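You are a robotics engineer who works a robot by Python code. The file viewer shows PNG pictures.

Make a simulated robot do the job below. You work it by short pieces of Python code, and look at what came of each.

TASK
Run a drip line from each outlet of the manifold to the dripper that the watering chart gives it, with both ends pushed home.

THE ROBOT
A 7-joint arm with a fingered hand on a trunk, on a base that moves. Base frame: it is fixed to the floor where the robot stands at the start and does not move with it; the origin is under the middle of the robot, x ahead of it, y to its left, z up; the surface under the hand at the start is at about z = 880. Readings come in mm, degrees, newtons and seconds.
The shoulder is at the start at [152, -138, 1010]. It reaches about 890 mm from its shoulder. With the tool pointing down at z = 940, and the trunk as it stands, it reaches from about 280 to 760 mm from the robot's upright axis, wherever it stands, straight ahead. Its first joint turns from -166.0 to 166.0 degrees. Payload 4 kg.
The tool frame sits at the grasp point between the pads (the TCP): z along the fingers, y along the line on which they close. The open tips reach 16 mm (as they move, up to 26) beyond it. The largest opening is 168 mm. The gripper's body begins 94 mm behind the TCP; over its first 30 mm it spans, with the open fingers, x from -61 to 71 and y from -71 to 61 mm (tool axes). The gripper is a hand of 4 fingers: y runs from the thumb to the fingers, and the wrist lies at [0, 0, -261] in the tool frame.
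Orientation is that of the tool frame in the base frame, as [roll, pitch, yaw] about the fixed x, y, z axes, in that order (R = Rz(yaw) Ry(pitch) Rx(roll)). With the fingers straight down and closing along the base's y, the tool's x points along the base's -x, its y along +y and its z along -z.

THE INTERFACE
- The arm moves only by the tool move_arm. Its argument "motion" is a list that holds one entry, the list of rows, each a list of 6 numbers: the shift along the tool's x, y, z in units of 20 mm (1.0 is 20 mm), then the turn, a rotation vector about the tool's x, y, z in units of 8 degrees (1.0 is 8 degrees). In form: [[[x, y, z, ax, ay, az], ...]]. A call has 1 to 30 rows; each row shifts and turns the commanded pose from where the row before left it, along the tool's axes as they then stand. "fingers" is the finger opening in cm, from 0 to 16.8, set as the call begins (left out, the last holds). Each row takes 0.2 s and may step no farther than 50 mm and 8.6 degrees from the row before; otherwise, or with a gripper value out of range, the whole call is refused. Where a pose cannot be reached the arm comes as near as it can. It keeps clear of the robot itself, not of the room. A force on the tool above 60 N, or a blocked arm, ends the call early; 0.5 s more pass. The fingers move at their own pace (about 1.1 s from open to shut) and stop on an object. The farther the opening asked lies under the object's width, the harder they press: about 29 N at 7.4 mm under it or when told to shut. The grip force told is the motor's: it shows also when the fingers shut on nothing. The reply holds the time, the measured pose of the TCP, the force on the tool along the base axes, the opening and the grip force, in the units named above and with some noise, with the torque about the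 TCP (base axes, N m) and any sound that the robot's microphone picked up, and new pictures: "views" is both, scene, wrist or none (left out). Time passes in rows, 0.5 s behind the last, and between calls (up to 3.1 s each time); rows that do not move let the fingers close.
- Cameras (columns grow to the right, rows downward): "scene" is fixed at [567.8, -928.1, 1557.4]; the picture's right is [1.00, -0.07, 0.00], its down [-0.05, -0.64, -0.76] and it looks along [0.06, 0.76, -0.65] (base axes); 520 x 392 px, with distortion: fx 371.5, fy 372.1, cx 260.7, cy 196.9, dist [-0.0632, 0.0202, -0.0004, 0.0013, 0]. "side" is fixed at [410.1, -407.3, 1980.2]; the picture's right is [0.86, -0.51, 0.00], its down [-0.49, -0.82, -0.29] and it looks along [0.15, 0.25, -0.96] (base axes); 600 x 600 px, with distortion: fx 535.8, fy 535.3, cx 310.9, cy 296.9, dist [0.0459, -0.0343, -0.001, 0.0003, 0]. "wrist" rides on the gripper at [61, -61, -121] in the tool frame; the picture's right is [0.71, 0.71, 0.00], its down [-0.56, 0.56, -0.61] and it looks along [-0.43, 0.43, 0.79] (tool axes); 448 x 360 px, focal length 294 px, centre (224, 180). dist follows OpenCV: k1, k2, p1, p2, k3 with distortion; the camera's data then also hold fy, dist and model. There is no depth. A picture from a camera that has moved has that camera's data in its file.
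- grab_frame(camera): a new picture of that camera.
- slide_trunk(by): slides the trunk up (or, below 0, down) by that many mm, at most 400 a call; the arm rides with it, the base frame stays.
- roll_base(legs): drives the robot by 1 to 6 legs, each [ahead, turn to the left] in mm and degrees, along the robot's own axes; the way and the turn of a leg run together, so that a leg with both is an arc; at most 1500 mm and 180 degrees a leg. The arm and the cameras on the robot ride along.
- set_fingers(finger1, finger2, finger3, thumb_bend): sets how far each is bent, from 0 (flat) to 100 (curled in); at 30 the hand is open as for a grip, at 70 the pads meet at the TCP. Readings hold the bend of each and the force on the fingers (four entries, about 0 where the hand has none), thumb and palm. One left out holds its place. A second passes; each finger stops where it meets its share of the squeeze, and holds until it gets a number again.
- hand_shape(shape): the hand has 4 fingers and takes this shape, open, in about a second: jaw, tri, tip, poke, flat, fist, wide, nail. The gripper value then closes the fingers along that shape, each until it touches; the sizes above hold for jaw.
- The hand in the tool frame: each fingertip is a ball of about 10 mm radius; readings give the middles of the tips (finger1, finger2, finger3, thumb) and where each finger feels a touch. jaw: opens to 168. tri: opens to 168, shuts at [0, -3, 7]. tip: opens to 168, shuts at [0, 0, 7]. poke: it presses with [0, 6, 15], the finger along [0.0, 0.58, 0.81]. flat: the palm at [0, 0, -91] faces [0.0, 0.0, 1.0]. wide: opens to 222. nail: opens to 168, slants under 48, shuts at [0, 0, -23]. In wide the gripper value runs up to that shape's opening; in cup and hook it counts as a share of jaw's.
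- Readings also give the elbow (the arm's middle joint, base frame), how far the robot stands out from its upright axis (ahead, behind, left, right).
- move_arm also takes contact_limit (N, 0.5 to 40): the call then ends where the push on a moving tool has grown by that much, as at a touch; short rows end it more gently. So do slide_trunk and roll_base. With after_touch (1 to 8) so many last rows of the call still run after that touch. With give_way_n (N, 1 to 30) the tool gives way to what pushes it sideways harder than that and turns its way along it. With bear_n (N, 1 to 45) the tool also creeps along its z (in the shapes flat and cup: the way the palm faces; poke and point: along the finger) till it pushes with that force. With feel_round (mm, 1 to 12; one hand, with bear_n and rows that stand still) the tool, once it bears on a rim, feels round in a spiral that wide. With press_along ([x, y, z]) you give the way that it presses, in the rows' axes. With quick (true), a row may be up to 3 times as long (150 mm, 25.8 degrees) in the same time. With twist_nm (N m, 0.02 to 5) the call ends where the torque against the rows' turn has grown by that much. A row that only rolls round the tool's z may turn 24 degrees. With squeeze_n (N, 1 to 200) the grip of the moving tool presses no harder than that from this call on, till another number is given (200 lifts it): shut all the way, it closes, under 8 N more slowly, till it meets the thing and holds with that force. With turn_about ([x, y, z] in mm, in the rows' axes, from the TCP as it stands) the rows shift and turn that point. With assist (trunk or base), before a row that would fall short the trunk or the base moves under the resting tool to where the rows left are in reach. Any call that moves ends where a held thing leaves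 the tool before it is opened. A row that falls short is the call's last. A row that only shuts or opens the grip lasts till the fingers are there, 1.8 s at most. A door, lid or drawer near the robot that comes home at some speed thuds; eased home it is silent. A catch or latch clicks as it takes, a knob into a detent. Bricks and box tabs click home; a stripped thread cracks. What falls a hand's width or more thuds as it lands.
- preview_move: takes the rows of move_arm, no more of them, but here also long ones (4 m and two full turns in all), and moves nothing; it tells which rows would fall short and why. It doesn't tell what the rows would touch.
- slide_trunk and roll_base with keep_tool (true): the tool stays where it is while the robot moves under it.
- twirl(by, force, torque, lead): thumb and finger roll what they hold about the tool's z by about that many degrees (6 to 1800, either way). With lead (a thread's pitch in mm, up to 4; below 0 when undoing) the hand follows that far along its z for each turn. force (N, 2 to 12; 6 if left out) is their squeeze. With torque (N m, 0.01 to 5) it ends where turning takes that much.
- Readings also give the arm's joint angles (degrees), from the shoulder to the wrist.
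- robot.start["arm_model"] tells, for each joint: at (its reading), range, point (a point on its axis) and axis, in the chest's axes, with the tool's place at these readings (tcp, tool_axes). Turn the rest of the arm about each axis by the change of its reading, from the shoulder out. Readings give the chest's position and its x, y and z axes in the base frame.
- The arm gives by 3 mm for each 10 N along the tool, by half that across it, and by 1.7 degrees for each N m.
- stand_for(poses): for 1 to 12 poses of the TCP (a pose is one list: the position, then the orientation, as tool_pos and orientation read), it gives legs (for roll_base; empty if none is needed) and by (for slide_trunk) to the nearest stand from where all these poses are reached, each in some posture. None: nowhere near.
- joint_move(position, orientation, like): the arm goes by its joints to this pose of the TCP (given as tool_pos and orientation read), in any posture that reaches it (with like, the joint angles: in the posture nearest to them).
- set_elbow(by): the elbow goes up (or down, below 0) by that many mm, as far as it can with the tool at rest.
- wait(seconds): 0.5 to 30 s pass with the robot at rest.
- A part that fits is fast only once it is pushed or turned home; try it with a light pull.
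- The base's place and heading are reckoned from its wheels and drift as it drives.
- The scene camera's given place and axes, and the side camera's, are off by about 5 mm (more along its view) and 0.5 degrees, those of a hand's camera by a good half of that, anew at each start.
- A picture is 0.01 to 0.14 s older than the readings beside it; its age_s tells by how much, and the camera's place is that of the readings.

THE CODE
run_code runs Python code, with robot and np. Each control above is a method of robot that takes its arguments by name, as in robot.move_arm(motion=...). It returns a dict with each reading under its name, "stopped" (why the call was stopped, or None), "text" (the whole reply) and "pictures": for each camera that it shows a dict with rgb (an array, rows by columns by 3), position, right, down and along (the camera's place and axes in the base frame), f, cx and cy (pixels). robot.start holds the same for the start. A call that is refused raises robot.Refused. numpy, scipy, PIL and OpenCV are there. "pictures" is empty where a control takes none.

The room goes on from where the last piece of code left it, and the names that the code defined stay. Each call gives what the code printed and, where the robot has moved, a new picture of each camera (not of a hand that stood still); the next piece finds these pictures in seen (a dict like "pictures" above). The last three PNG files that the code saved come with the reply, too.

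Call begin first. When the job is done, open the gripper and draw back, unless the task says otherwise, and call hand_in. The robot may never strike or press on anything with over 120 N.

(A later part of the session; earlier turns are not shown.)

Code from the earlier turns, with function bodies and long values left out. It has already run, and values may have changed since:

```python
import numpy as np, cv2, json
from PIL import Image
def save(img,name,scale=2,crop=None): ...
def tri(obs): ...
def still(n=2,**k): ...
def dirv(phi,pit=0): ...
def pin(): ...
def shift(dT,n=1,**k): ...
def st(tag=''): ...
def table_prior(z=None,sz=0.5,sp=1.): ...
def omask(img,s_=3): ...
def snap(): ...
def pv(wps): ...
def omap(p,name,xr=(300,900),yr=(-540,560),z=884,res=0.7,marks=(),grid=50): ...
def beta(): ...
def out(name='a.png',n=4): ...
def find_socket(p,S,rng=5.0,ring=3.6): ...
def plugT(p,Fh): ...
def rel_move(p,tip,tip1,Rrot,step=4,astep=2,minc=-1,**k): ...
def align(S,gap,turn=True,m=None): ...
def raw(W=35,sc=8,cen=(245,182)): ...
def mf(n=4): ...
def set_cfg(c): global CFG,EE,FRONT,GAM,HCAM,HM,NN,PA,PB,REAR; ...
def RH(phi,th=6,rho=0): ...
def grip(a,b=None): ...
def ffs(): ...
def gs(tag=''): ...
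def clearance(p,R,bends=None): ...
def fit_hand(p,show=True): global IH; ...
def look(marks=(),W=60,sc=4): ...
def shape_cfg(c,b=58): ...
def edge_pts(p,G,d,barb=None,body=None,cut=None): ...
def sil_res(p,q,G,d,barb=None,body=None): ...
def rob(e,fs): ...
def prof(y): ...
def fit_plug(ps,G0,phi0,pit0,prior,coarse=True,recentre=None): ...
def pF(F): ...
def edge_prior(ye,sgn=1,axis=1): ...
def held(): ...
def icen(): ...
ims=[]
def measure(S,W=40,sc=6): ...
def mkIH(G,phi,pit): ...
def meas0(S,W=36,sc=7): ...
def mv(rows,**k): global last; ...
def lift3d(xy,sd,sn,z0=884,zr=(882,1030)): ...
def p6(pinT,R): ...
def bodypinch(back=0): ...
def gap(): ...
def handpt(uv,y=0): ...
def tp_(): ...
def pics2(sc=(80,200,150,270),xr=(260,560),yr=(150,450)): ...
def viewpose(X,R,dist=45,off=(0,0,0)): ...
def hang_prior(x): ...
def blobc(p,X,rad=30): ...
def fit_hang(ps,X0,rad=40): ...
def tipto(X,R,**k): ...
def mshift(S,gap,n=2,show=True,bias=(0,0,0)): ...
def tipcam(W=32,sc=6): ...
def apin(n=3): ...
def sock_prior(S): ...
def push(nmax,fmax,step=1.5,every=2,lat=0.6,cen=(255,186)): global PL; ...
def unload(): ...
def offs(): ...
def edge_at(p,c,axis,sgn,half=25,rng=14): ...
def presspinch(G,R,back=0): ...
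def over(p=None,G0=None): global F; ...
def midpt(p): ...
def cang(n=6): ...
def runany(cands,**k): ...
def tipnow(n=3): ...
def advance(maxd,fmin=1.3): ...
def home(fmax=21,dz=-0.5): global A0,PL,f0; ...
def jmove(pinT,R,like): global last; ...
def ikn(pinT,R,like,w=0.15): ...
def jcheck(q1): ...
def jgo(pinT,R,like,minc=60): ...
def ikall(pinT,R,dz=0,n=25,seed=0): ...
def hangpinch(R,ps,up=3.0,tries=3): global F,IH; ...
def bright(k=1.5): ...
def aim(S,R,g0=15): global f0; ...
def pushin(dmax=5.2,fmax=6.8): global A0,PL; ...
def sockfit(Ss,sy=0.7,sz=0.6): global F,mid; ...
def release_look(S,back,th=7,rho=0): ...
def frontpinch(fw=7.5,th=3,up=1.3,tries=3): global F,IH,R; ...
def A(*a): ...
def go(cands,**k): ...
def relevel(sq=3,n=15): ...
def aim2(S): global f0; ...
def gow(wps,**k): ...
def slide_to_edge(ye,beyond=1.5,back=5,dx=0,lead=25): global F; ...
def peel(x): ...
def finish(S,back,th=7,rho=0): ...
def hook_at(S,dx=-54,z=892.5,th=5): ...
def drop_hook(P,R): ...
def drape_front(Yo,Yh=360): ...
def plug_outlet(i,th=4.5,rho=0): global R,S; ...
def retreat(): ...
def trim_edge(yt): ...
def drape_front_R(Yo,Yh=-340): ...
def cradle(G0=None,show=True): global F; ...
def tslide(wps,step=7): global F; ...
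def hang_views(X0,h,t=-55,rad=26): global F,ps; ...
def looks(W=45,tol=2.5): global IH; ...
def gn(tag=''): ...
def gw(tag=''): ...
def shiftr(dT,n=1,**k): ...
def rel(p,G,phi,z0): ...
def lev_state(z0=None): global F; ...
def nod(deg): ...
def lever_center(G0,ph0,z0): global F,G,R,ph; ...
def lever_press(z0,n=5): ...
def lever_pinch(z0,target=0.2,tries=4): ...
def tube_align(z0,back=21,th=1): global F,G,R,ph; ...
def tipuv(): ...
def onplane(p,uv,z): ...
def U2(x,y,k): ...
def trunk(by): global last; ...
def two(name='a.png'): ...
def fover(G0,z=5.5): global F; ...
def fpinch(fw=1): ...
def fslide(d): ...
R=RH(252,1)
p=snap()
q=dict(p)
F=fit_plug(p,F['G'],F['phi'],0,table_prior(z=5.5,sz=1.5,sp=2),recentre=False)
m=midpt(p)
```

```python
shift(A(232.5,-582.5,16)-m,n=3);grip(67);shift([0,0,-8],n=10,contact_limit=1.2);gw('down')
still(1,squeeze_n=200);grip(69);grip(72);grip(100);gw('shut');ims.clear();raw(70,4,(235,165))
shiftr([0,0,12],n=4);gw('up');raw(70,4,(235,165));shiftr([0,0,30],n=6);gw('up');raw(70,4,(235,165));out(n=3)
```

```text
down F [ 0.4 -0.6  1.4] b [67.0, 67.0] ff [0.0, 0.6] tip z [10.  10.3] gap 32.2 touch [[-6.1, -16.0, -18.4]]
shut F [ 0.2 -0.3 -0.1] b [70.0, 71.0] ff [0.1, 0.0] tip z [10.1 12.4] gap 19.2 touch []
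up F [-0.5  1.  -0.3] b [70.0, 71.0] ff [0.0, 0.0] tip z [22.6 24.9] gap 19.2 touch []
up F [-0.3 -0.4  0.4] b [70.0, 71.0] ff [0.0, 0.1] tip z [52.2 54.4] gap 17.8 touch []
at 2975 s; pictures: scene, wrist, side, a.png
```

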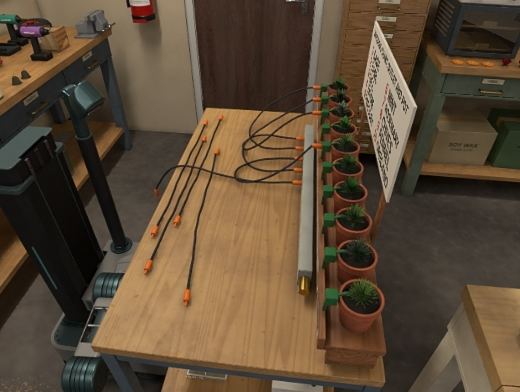

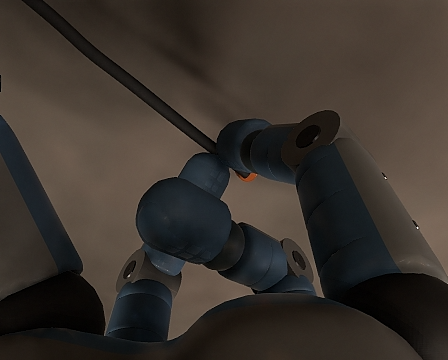

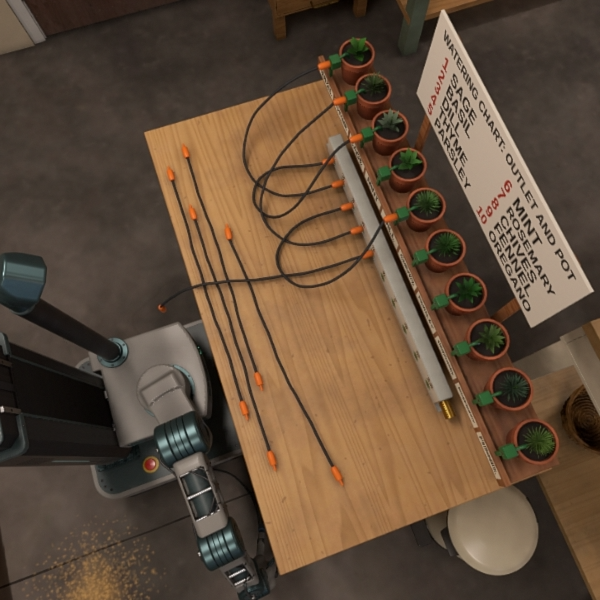

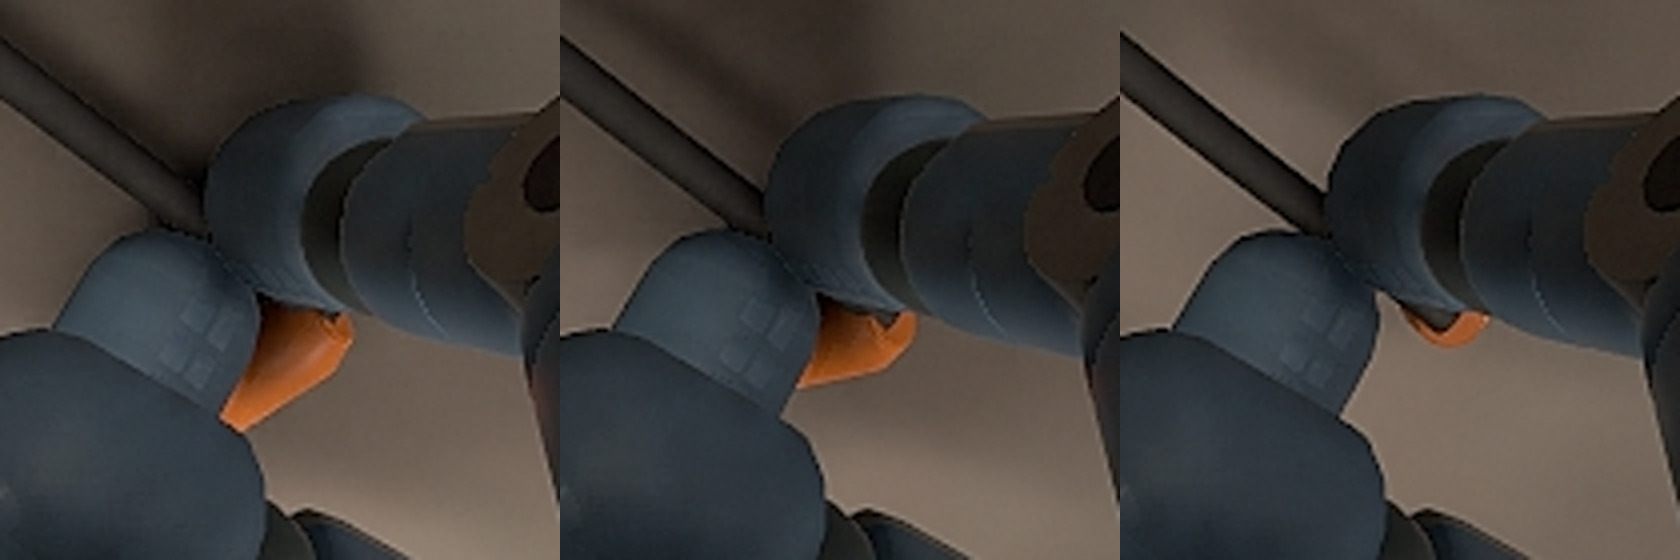

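```python
def gapn(n=5):
    v=[]
    for i in range(n): still(1);v.append(gap()[0])
    return round(float(np.mean(v)),1)
ims.clear()
for i in range(3):
    print(gapn());raw(40,7,(232,160));robot.wait(seconds=6)
out(n=3)
for z,t,h in ((200,25,255),(350,45,270),(420,60,290)):
    print(z,pv([(A(220,-600,z),RH(h,t))]))
```

```text
17.8
17.8
17.8
200 ('every row is in reach', (37.7, 'cam', 'legFR'))
350 ('every row is in reach', (41.2, 'cam', 'legFR'))
420 ('every row is in reach', (45.9, 'cam', 'legFR'))
at 3004 s; pictures: scene, wrist, side, a.png
```

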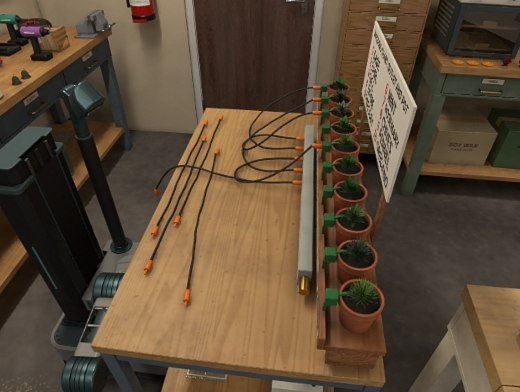

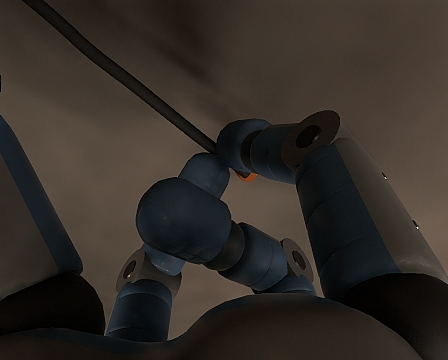

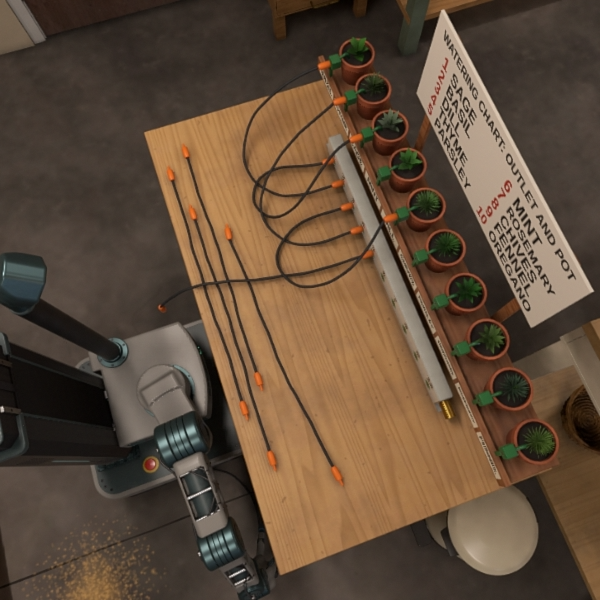

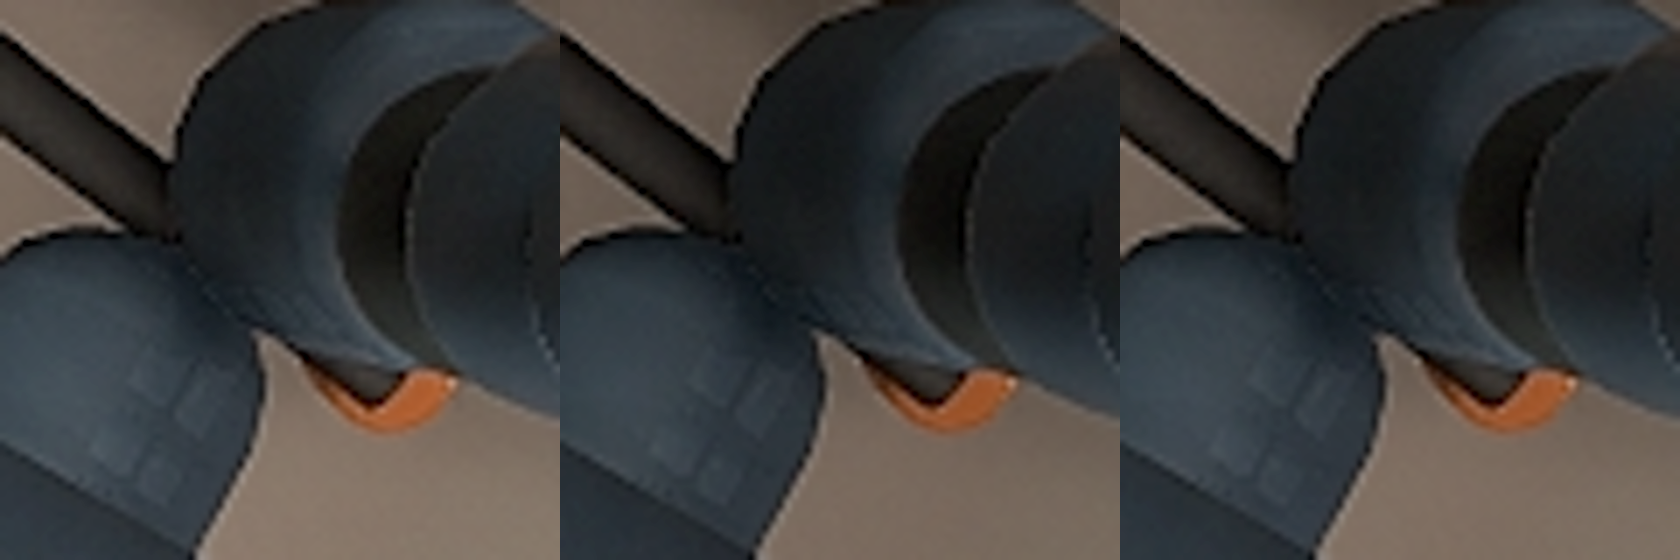

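```python
ims.clear()
gow([(A(215,-600,200),RH(258,25)),(A(200,-600,350),RH(272,48))],step=15,contact_limit=5);st();print(gapn(2));raw(120,2,(224,180))
trunk(160);print(gapn(2));a=two();trunk(90);b=two();raw(120,2,(224,180));out('b.png',2)
Image.fromarray(np.vstack([a,b])).save('a.png')
```

```text
pin [ 199.9 -601.3  348.1] F [-0.   1.2 -0.6] bend [70.0, 100.0, 71.0, 0.0] ff [0.1, 0.0, 0.0, 0.0, 0.0, 0.0] j [79, 12, 24, 143, -3, -35, -4] chest 572.7  
17.8
trunk pin [ 198.3 -601.2  508.2] F [ 0.4 -0.5  0.1] bend [70.0, 100.0, 71.0, 0.0] ff [0.0, 0.0, 0.0, 0.1, 0.1, 0.2] j [81, 9, 24, 144, -2, -35, -2] chest 733.3  
17.8
trunk pin [ 198.9 -601.2  598. ] F [0.3 0.1 0.1] bend [70.0, 100.0, 71.0, 0.0] ff [0.0, 0.1, 0.0, 0.0, 0.0, 0.2] j [82, 6, 24, 144, 0, -36, -1] chest 824.8
at 3028 s; pictures: scene, wrist, side, b.png, a.png
```

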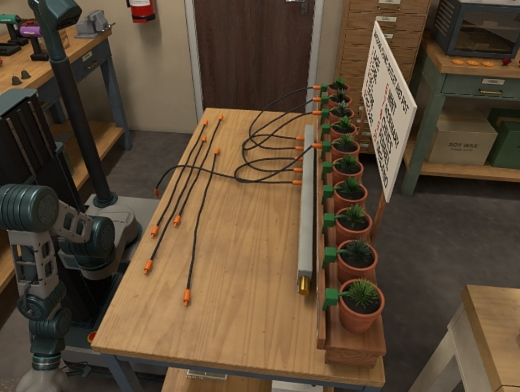

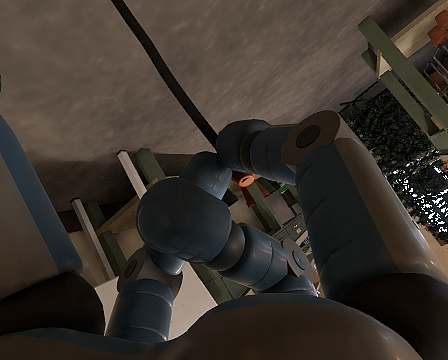

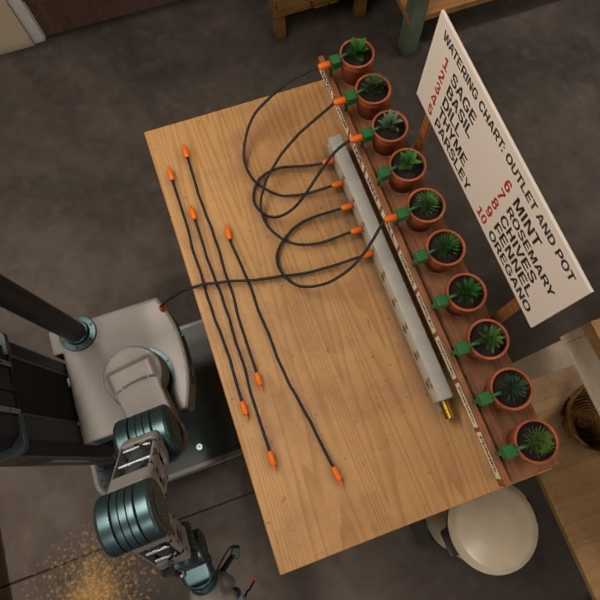

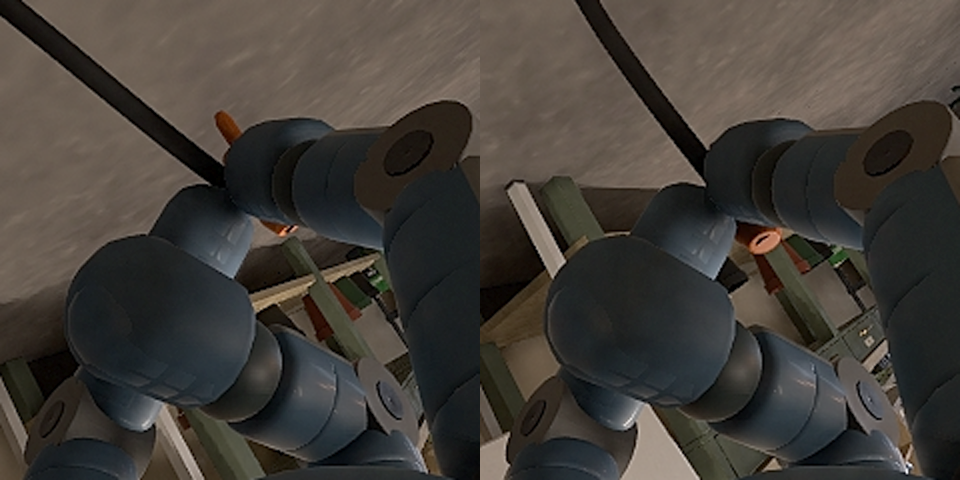

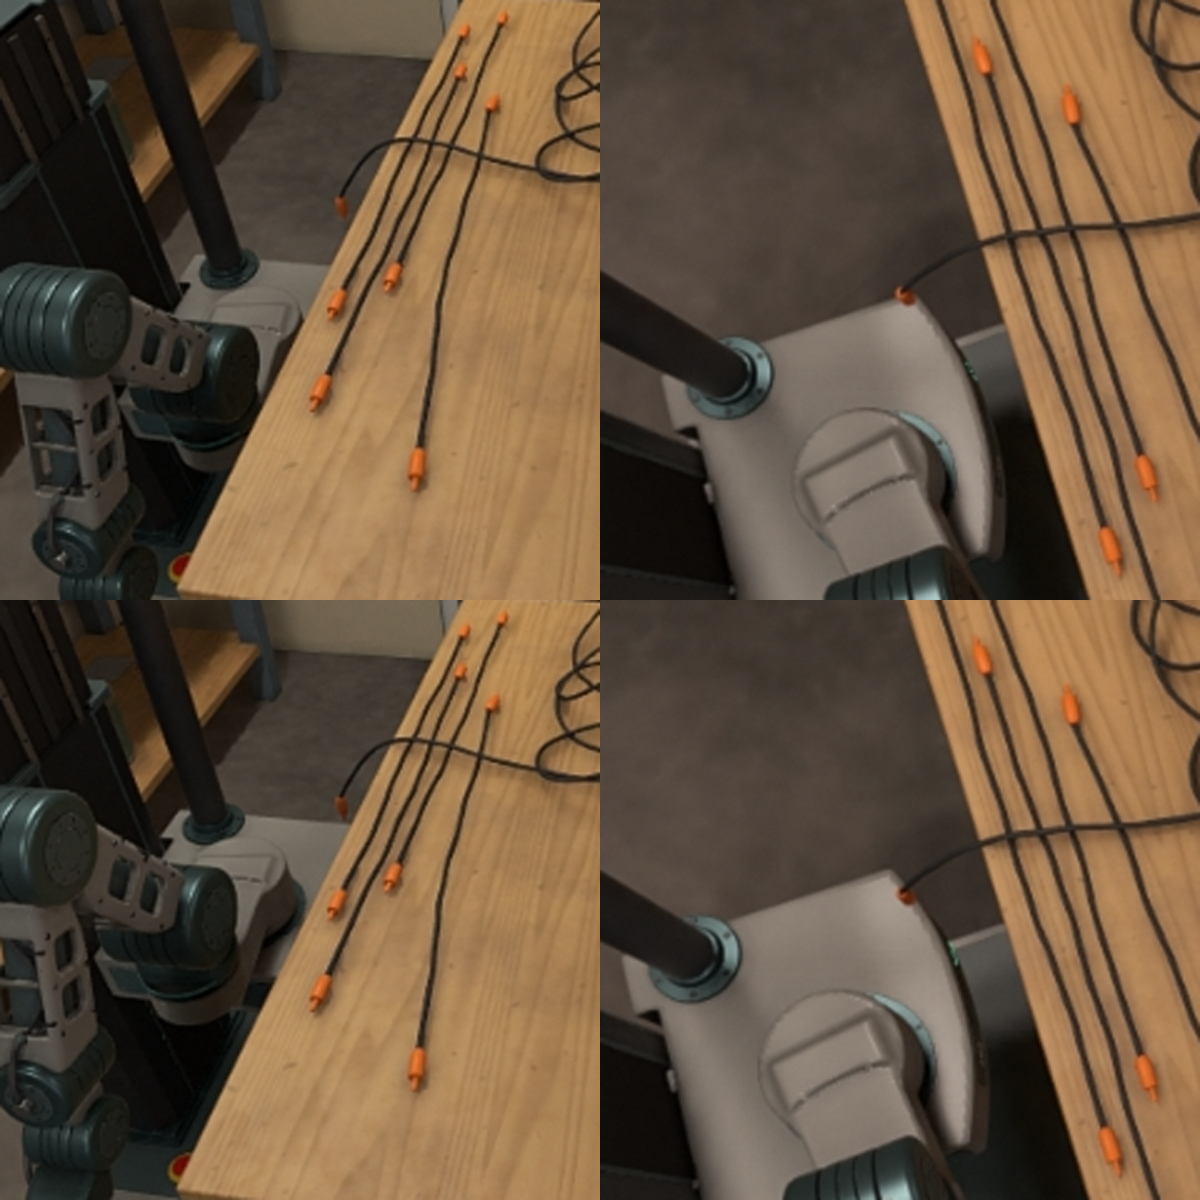

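```python
trunk(90);a=two();trunk(174);b=two();print(gapn(2))
Image.fromarray(np.vstack([a,b])).save('a.png')
print(pv([(A(220,-660,1100),RH(280,55)),(A(250,-640,1350),RH(290,68)),(A(280,-600,1530),RH(295,72))]))
```

```text
trunk pin [ 199.2 -601.2  688.9] F [-0.3  0.3 -0.7] bend [70.0, 100.0, 71.0, 0.0] ff [0.1, 0.1, 0.1, 0.0, 0.0, 0.0] j [81, 9, 24, 144, -1, -36, -2] chest 915.5  
trunk pin [ 198.8 -601.   862.6] F [ 0.1 -0.2 -0.5] bend [70.0, 100.0, 71.0, 0.0] ff [0.1, 0.0, 0.1, 0.1, 0.0, 0.1] j [82, 6, 24, 144, 0, -35, -1] chest 1087.4  
16.8
('would fall short: row 11 (row 11: the arm is stretched; short by 41.0 mm and 1.0 degrees; no clear posture reaches the last pose from here; it does with the tool turned by [-15.0, -4.0, 0.0] degrees a', (83.1, 'cam', 'table'))
at 3036 s; pictures: scene, wrist, side, a.png
```

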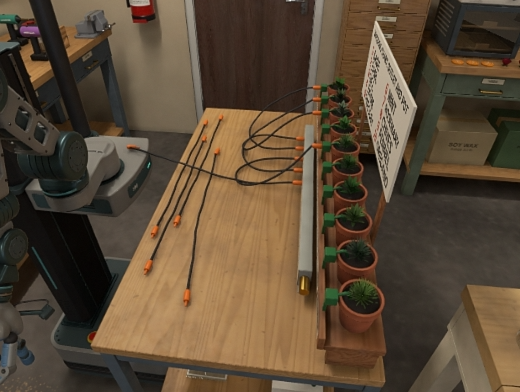

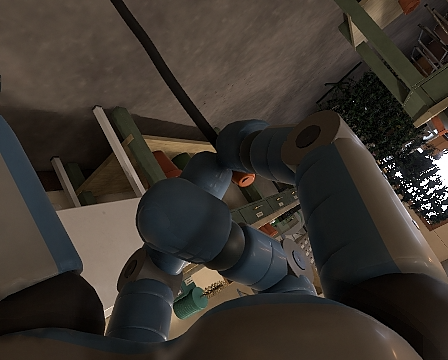

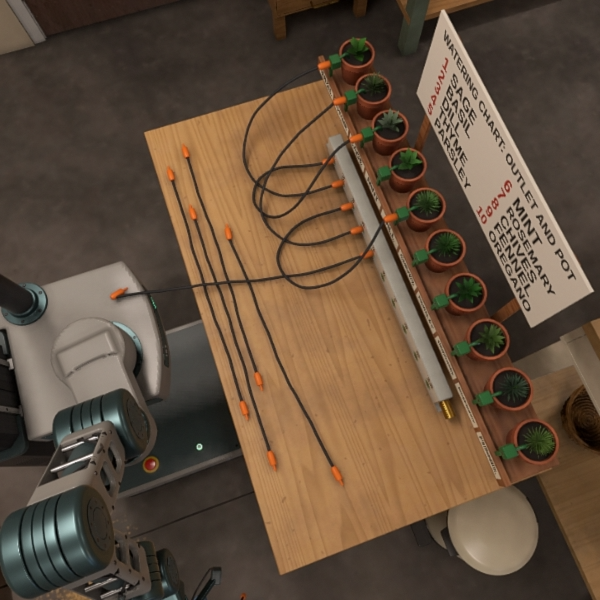

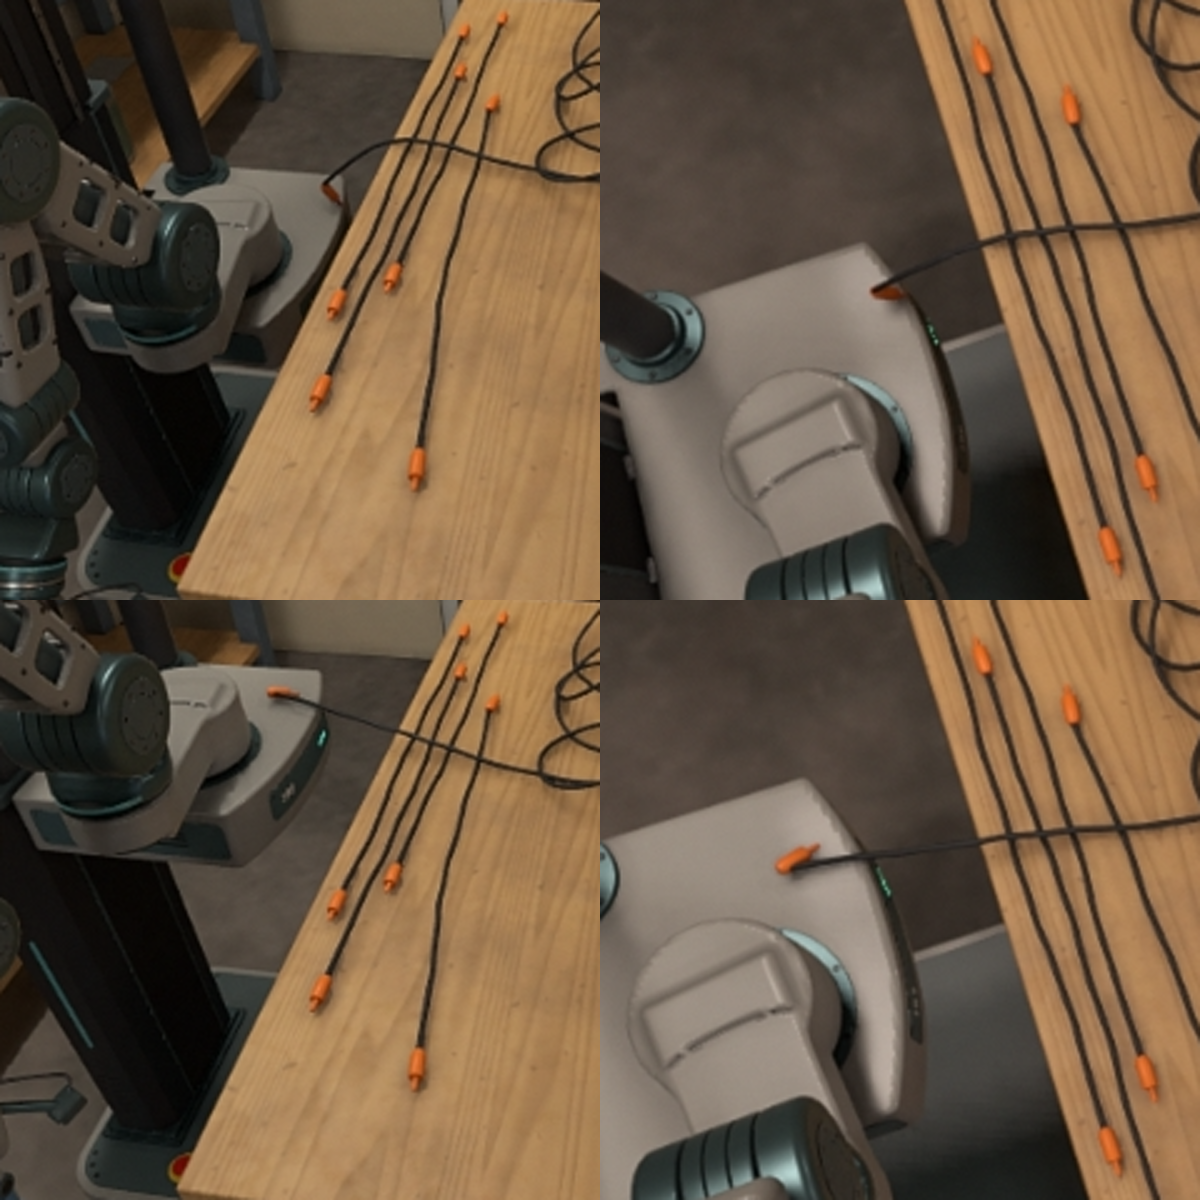

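```python
w=[(A(230,-650,1100),RH(280,55)),(A(290,-600,1330),RH(292,64)),(A(360,-530,1460),RH(305,66)),(A(520,-330,1470),RH(320,68)),(A(640,-110,1460),RH(335,68))]
print(pv(w))
gow(w[:3],step=25,contact_limit=None) if False else gow(w[:3],step=25)
st();print(gap()[0]);gow(w[3:],step=20);st();print(gap()[0])
```

```text
('every row is in reach', (82.8, 'cam', 'table'))
 pin [ 363.2 -529.7 1458.2] F [-0.   0.6 -0.5] bend [70.0, 100.0, 71.0, 0.0] ff [0.0, 0.0, 0.1, 0.1, 0.0, 0.1] j [105, -32, -1, 45, -42, 65, 32] chest 1087.4  
16.8
 pin [ 637.4 -109.3 1460.2] F [-0.2  1.  -1. ] bend [70.0, 100.0, 71.0, 0.0] ff [0.0, 0.0, 0.0, 0.0, 0.1, 0.1] j [-1, 47, -26, 67, -48, 64, 37] chest 1087.4  
16.8
at 3052 s; pictures: scene, wrist, side
```

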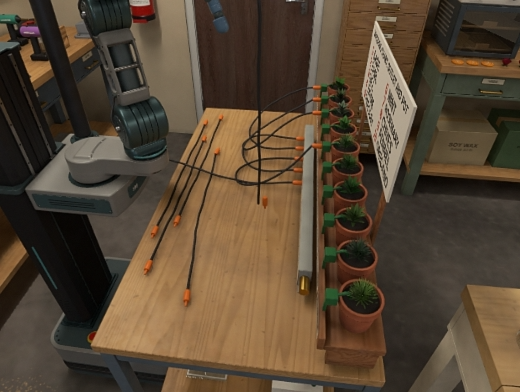

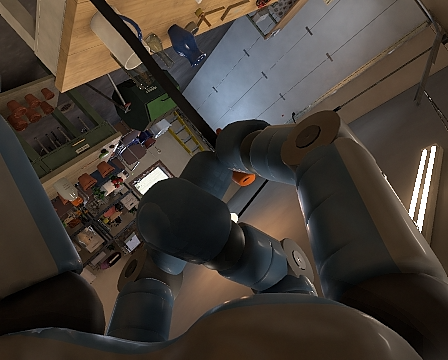

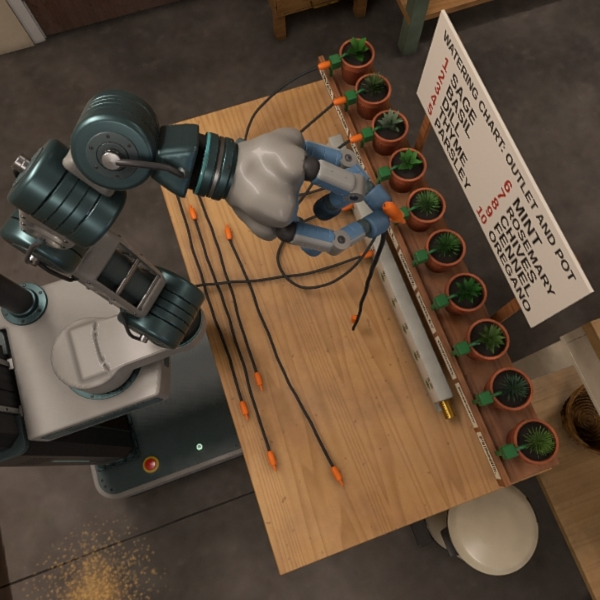

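```python
robot.wait(seconds=1.5);sd,sn=pics2(sc=(140,260,200,320),xr=(500,800),yr=(-250,50))
for q,uv in ((sn,(262,203)),(sd,(355,322))):
    m,f=omask(q['rgb']);n,lab,s_,cen=cv2.connectedComponentsWithStats(m);c=(cen[1:]+.5)/3-.5;k=np.argmin(np.linalg.norm(c-uv,axis=1));print(c[k]);q['uv']=c[k]
print(tri([(sn,sn['uv']),(sd,sd['uv'])]),gap()[0])
```

```text
[257.7 207.5]
[351.7 330.6]
(array([ 642.5, -114.2,  932.7]), [1.5, 1.5]) 16.8
at 3058 s; pictures: scene, wrist, side, a.png
```

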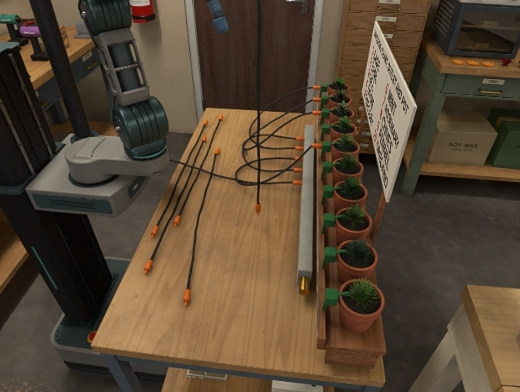

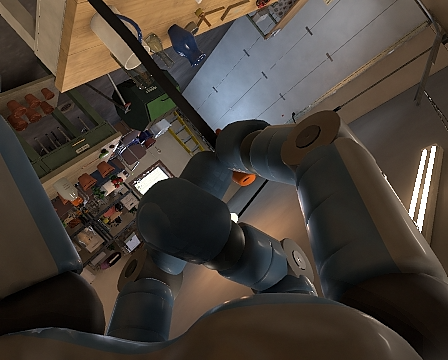

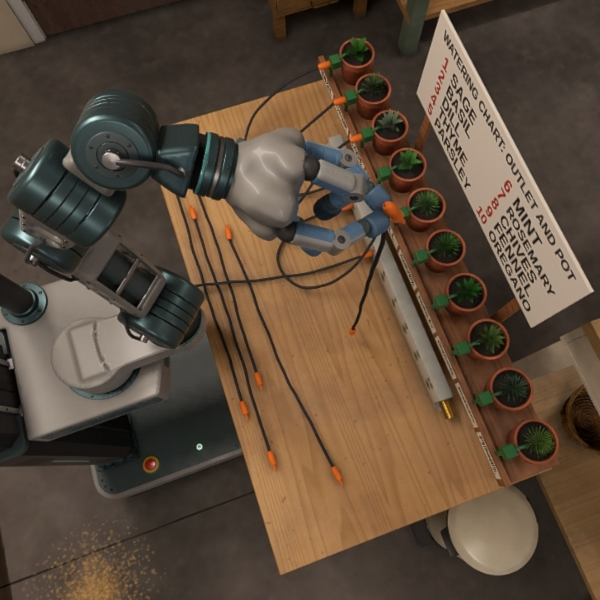

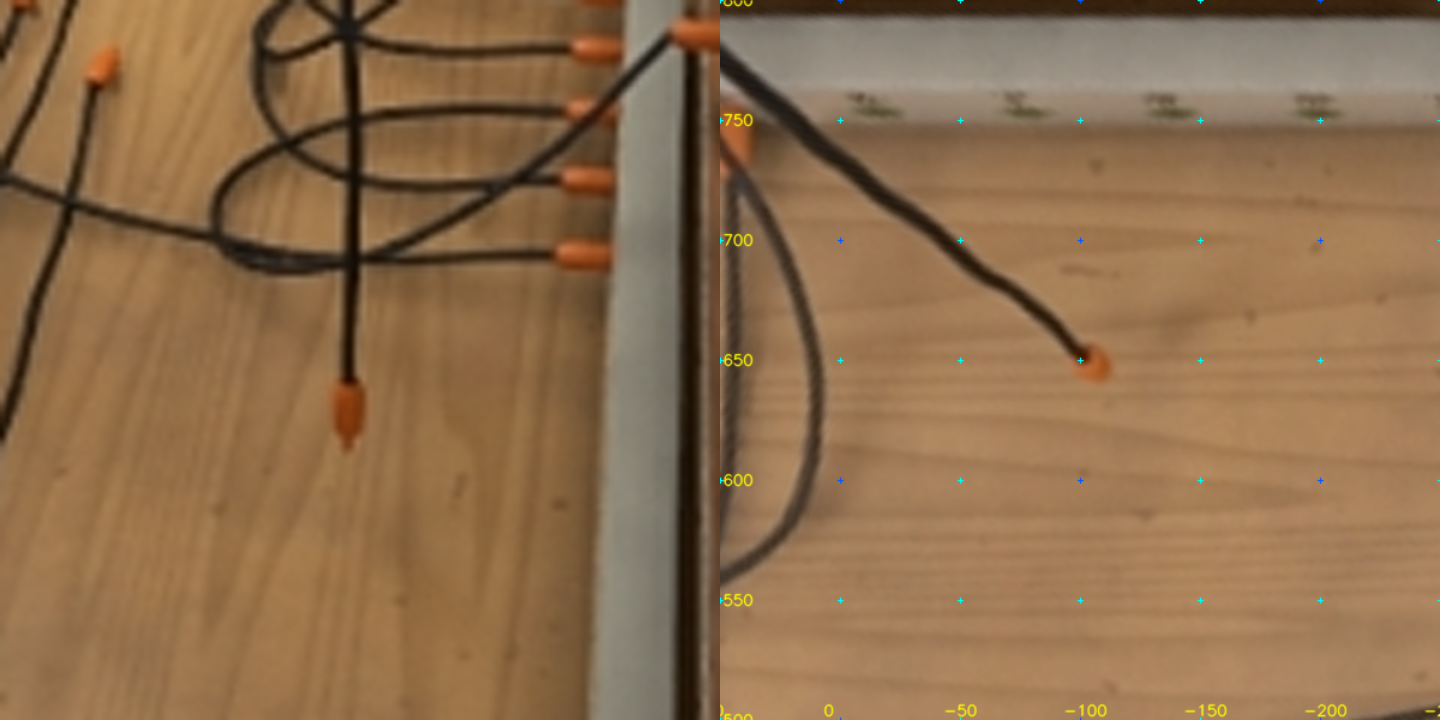

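```python
w=[(A(665,-70,1445),RH(335,68)),(A(660,-75,1430),RH(335,68)),(A(620,-120,1416),RH(328,66)),(A(565,-190,1365),RH(315,62)),(A(505,-270,1255),RH(295,50)),(A(460,-350,1110),RH(275,32)),(A(430,-405,985),RH(258,16))]
print(pv(w))
gow(w[:1],step=8);robot.wait(seconds=1);gow(w[1:5],step=10);st();print(gap()[0]);pics2(sc=(140,360,140,360),xr=(350,800),yr=(-500,-0+(-50)))
```

```text
('every row is in reach', (82.3, 'th', 'table'))
 pin [ 504.  -269.5 1255.7] F [ 0.1 -0.5 -0.3] bend [70.0, 100.0, 71.0, 0.0] ff [0.1, 0.1, 0.1, 0.0, 0.0, 0.1] j [-36, 86, -21, 102, 17, 49, -4] chest 1089.5  
15.1
at 3072 s; pictures: scene, wrist, side, a.png
```

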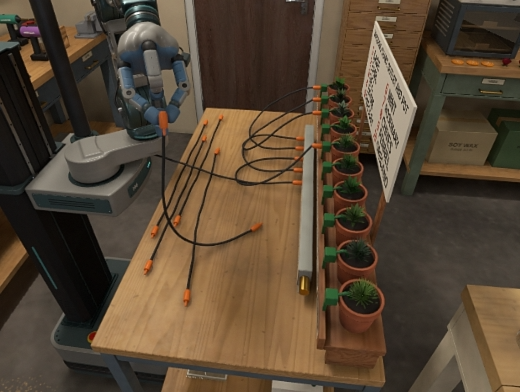

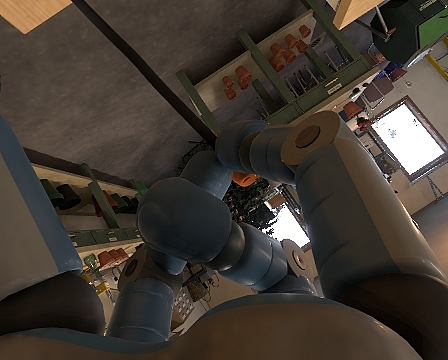

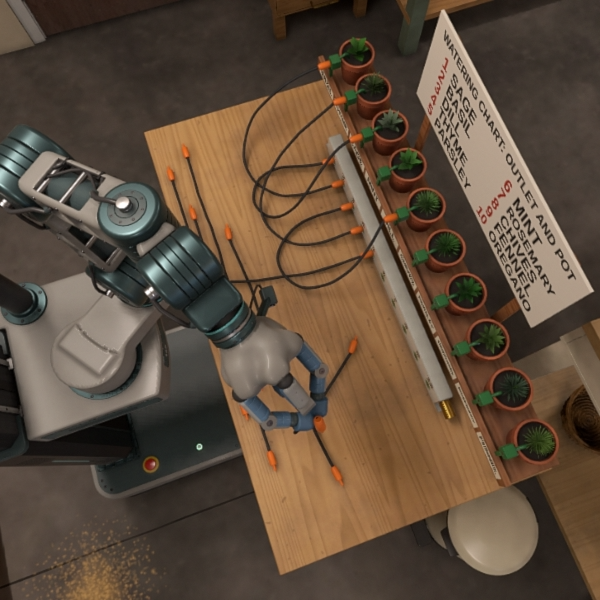

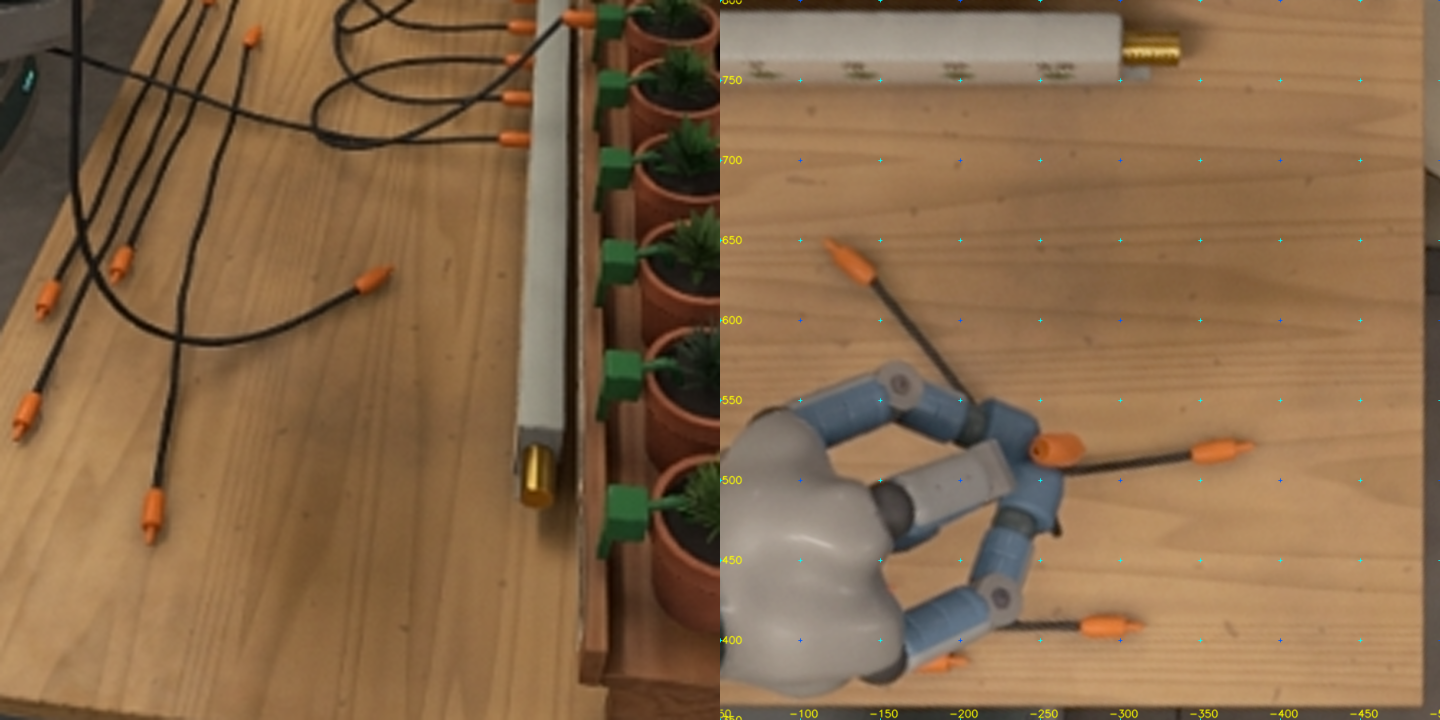

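```python
w=[(A(470,-340,1120),RH(278,34)),(A(445,-395,1000),RH(260,18)),(A(425,-425,930),RH(245,6))]
print(pv(w));gow(w,step=10,contact_limit=4);st();print(gap()[0]);pics2(sc=(140,360,140,360),xr=(330,800),yr=(-500,-30))
```

```text
('every row is in reach', (50.0, 'th', 'table'))
 pin [ 426.9 -423.   929.4] F [ 0.3 -0.3  0.2] bend [70.0, 100.0, 72.0, 0.0] ff [0.0, 0.1, 0.0, 0.0, 0.0, 0.1] j [-6, 80, 29, 89, 7, 57, 35] chest 1089.7  
15.4
at 3093 s; pictures: scene, wrist, side, a.png
```

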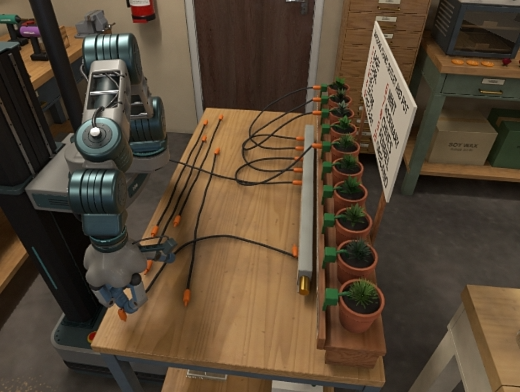

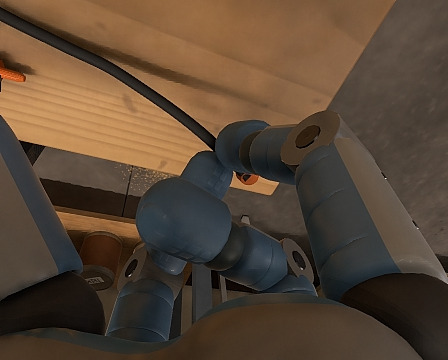

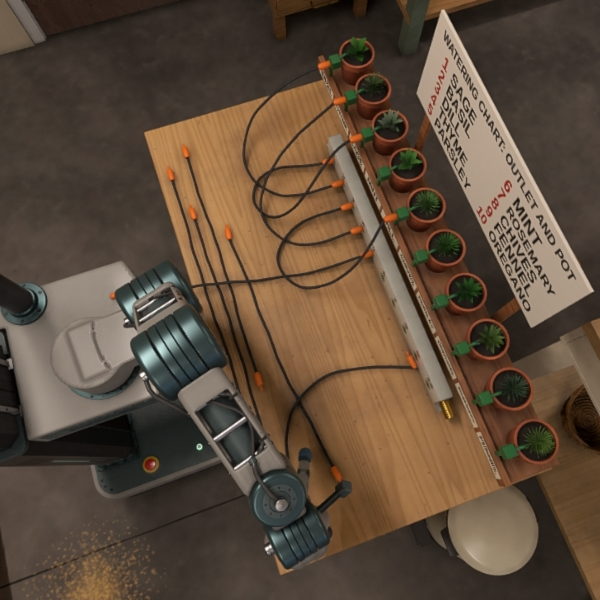

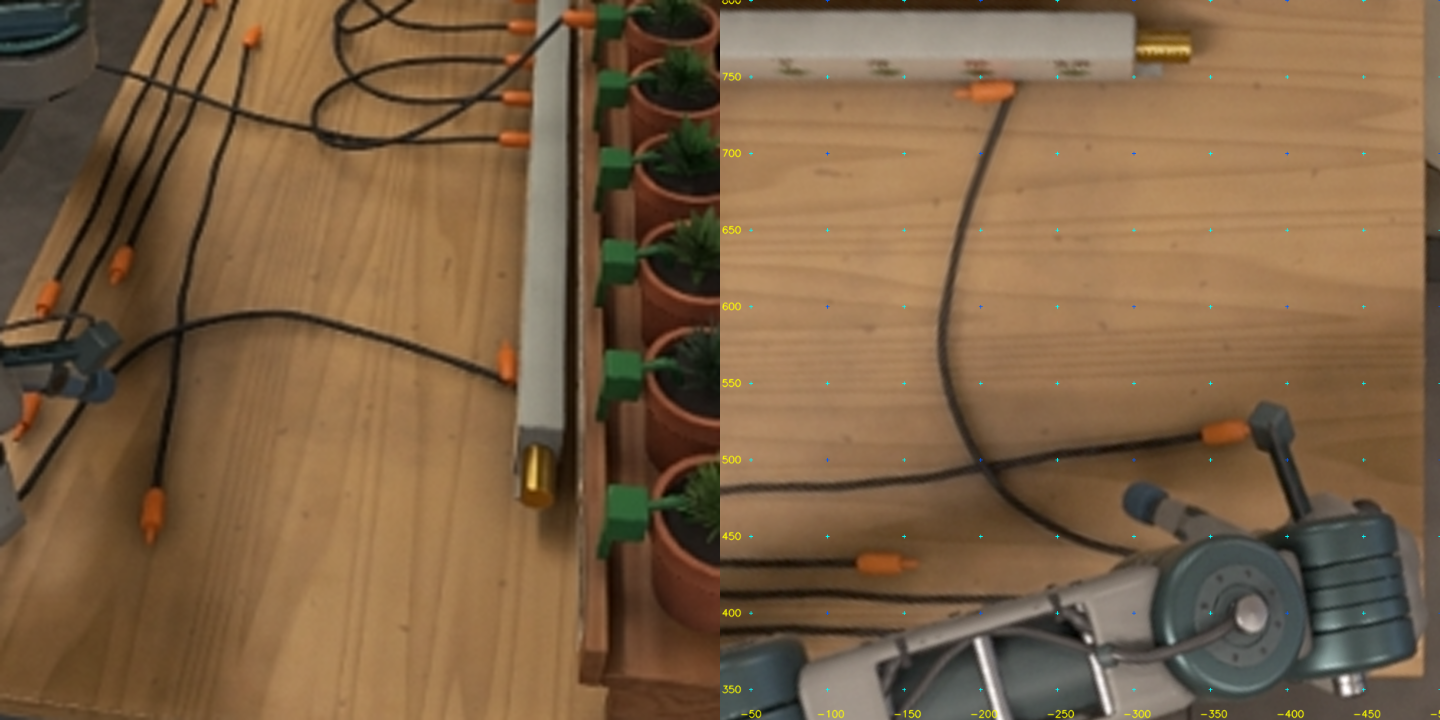

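```python
gow([(A(432,-425,910),RH(250,3)),(A(434,-420,895),RH(255,2))],step=5,contact_limit=2,minc=-10);ims.clear();raw(100,3,(224,170))
grip(69);raw(100,3,(224,170));grip(66);raw(100,3,(224,170));grip(62);shift([0,0,45],n=5);raw(100,3,(224,170));out('b.png')
go([(A(520,-380,1060),RH(300,5))],step=25);st();pics2(sc=(140,360,140,360),xr=(330,800),yr=(-500,-30))
```

```text
STOP pin [ 431.5 -424.9  913.2] F [-0.3 -0.9  0.5] bend [71.0, 100.0, 72.0, 0.0] ff [0.0, 0.1, 0.0, 0.0, 0.1, 0.0] j [-4, 79, 32, 89, 3, 57, 32] chest 1089.7 stopped in row 5: the force on the tool changed by as much as was asked; the commanded pose now lies on the row's line, as far along as the tool got 
Traceback (most recent call last):
  File "code293", line 1, in <module>
    gow([(A(432,-425,910),RH(250,3)),(A(434,-420,895),RH(255,2))],step=5,contact_limit=2,minc=-10);ims.clear();raw(100,3,(224,170))
    ~~~^^^^^^^^^^^^^^^^^^^^^^^^^^^^^^^^^^^^^^^^^^^^^^^^^^^^^^^^^^^^^^^^^^^^^^^^^^^^^^^^^^^^^^^^^^^
  File "code204", line 5, in gow
    r=go([w],**k)
  File "code192", line 4, in go
    if r['stopped'] and 'left the' not in r['stopped']: st('STOP');raise RuntimeError('stopped: '+r['stopped'][:150])
                                                                   ^^^^^^^^^^^^^^^^^^^^^^^^^^^^^^^^^^^^^^^^^^^^^^^^^^
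RuntimeError: stopped: stopped in row 5: the force on the tool changed by as much as was asked; the commanded pose now lies on the row's line, as far along as the tool got
at 3095 s; pictures: scene, wrist, side
```

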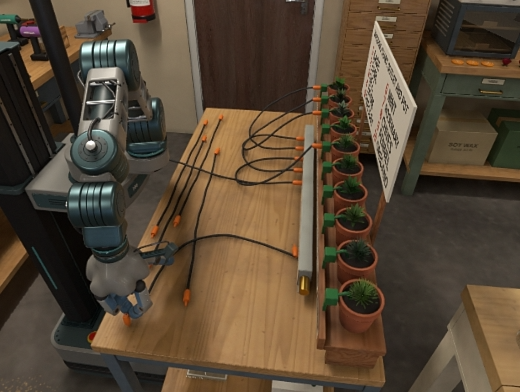

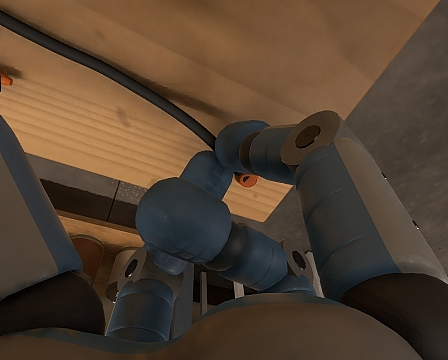

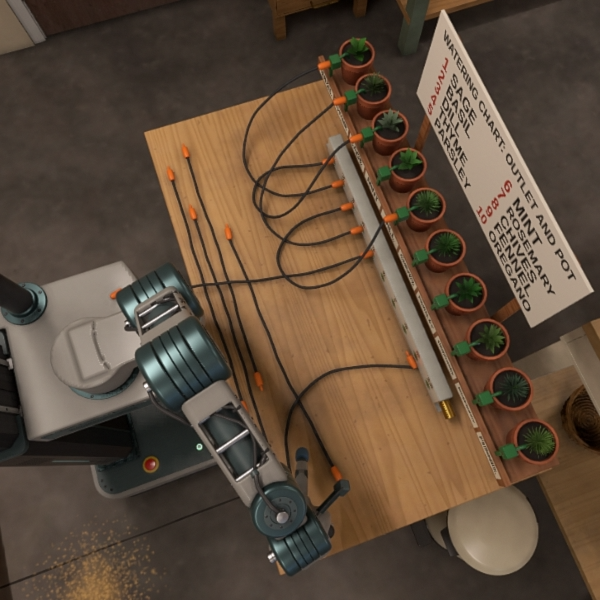

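```python
gow([(A(436,-412,911),RH(252,3)),(A(440,-398,903),RH(254,2)),(A(442,-392,895),RH(255,2))],step=5,contact_limit=3,minc=-10);ims.clear();raw(100,3,(224,170))
grip(69);raw(100,3,(224,170));grip(66);raw(100,3,(224,170));grip(62);shift([0,0,45],n=5);raw(100,3,(224,170));out('b.png')
go([(A(560,-330,1060),RH(300,5))],step=25);st();pics2(sc=(140,360,140,360),xr=(330,800),yr=(-500,-30))
```

```text
pin [ 560.2 -328.3 1063.4] F [-0.2 -0.4  0.1] bend [62.0, 100.0, 62.0, 0.0] ff [0.1, 0.0, 0.0, 0.0, 0.0, 0.1] j [-8, 64, 16, 81, 2, 78, 2] chest 1089.7
at 3107 s; pictures: scene, wrist, side, a.png
```

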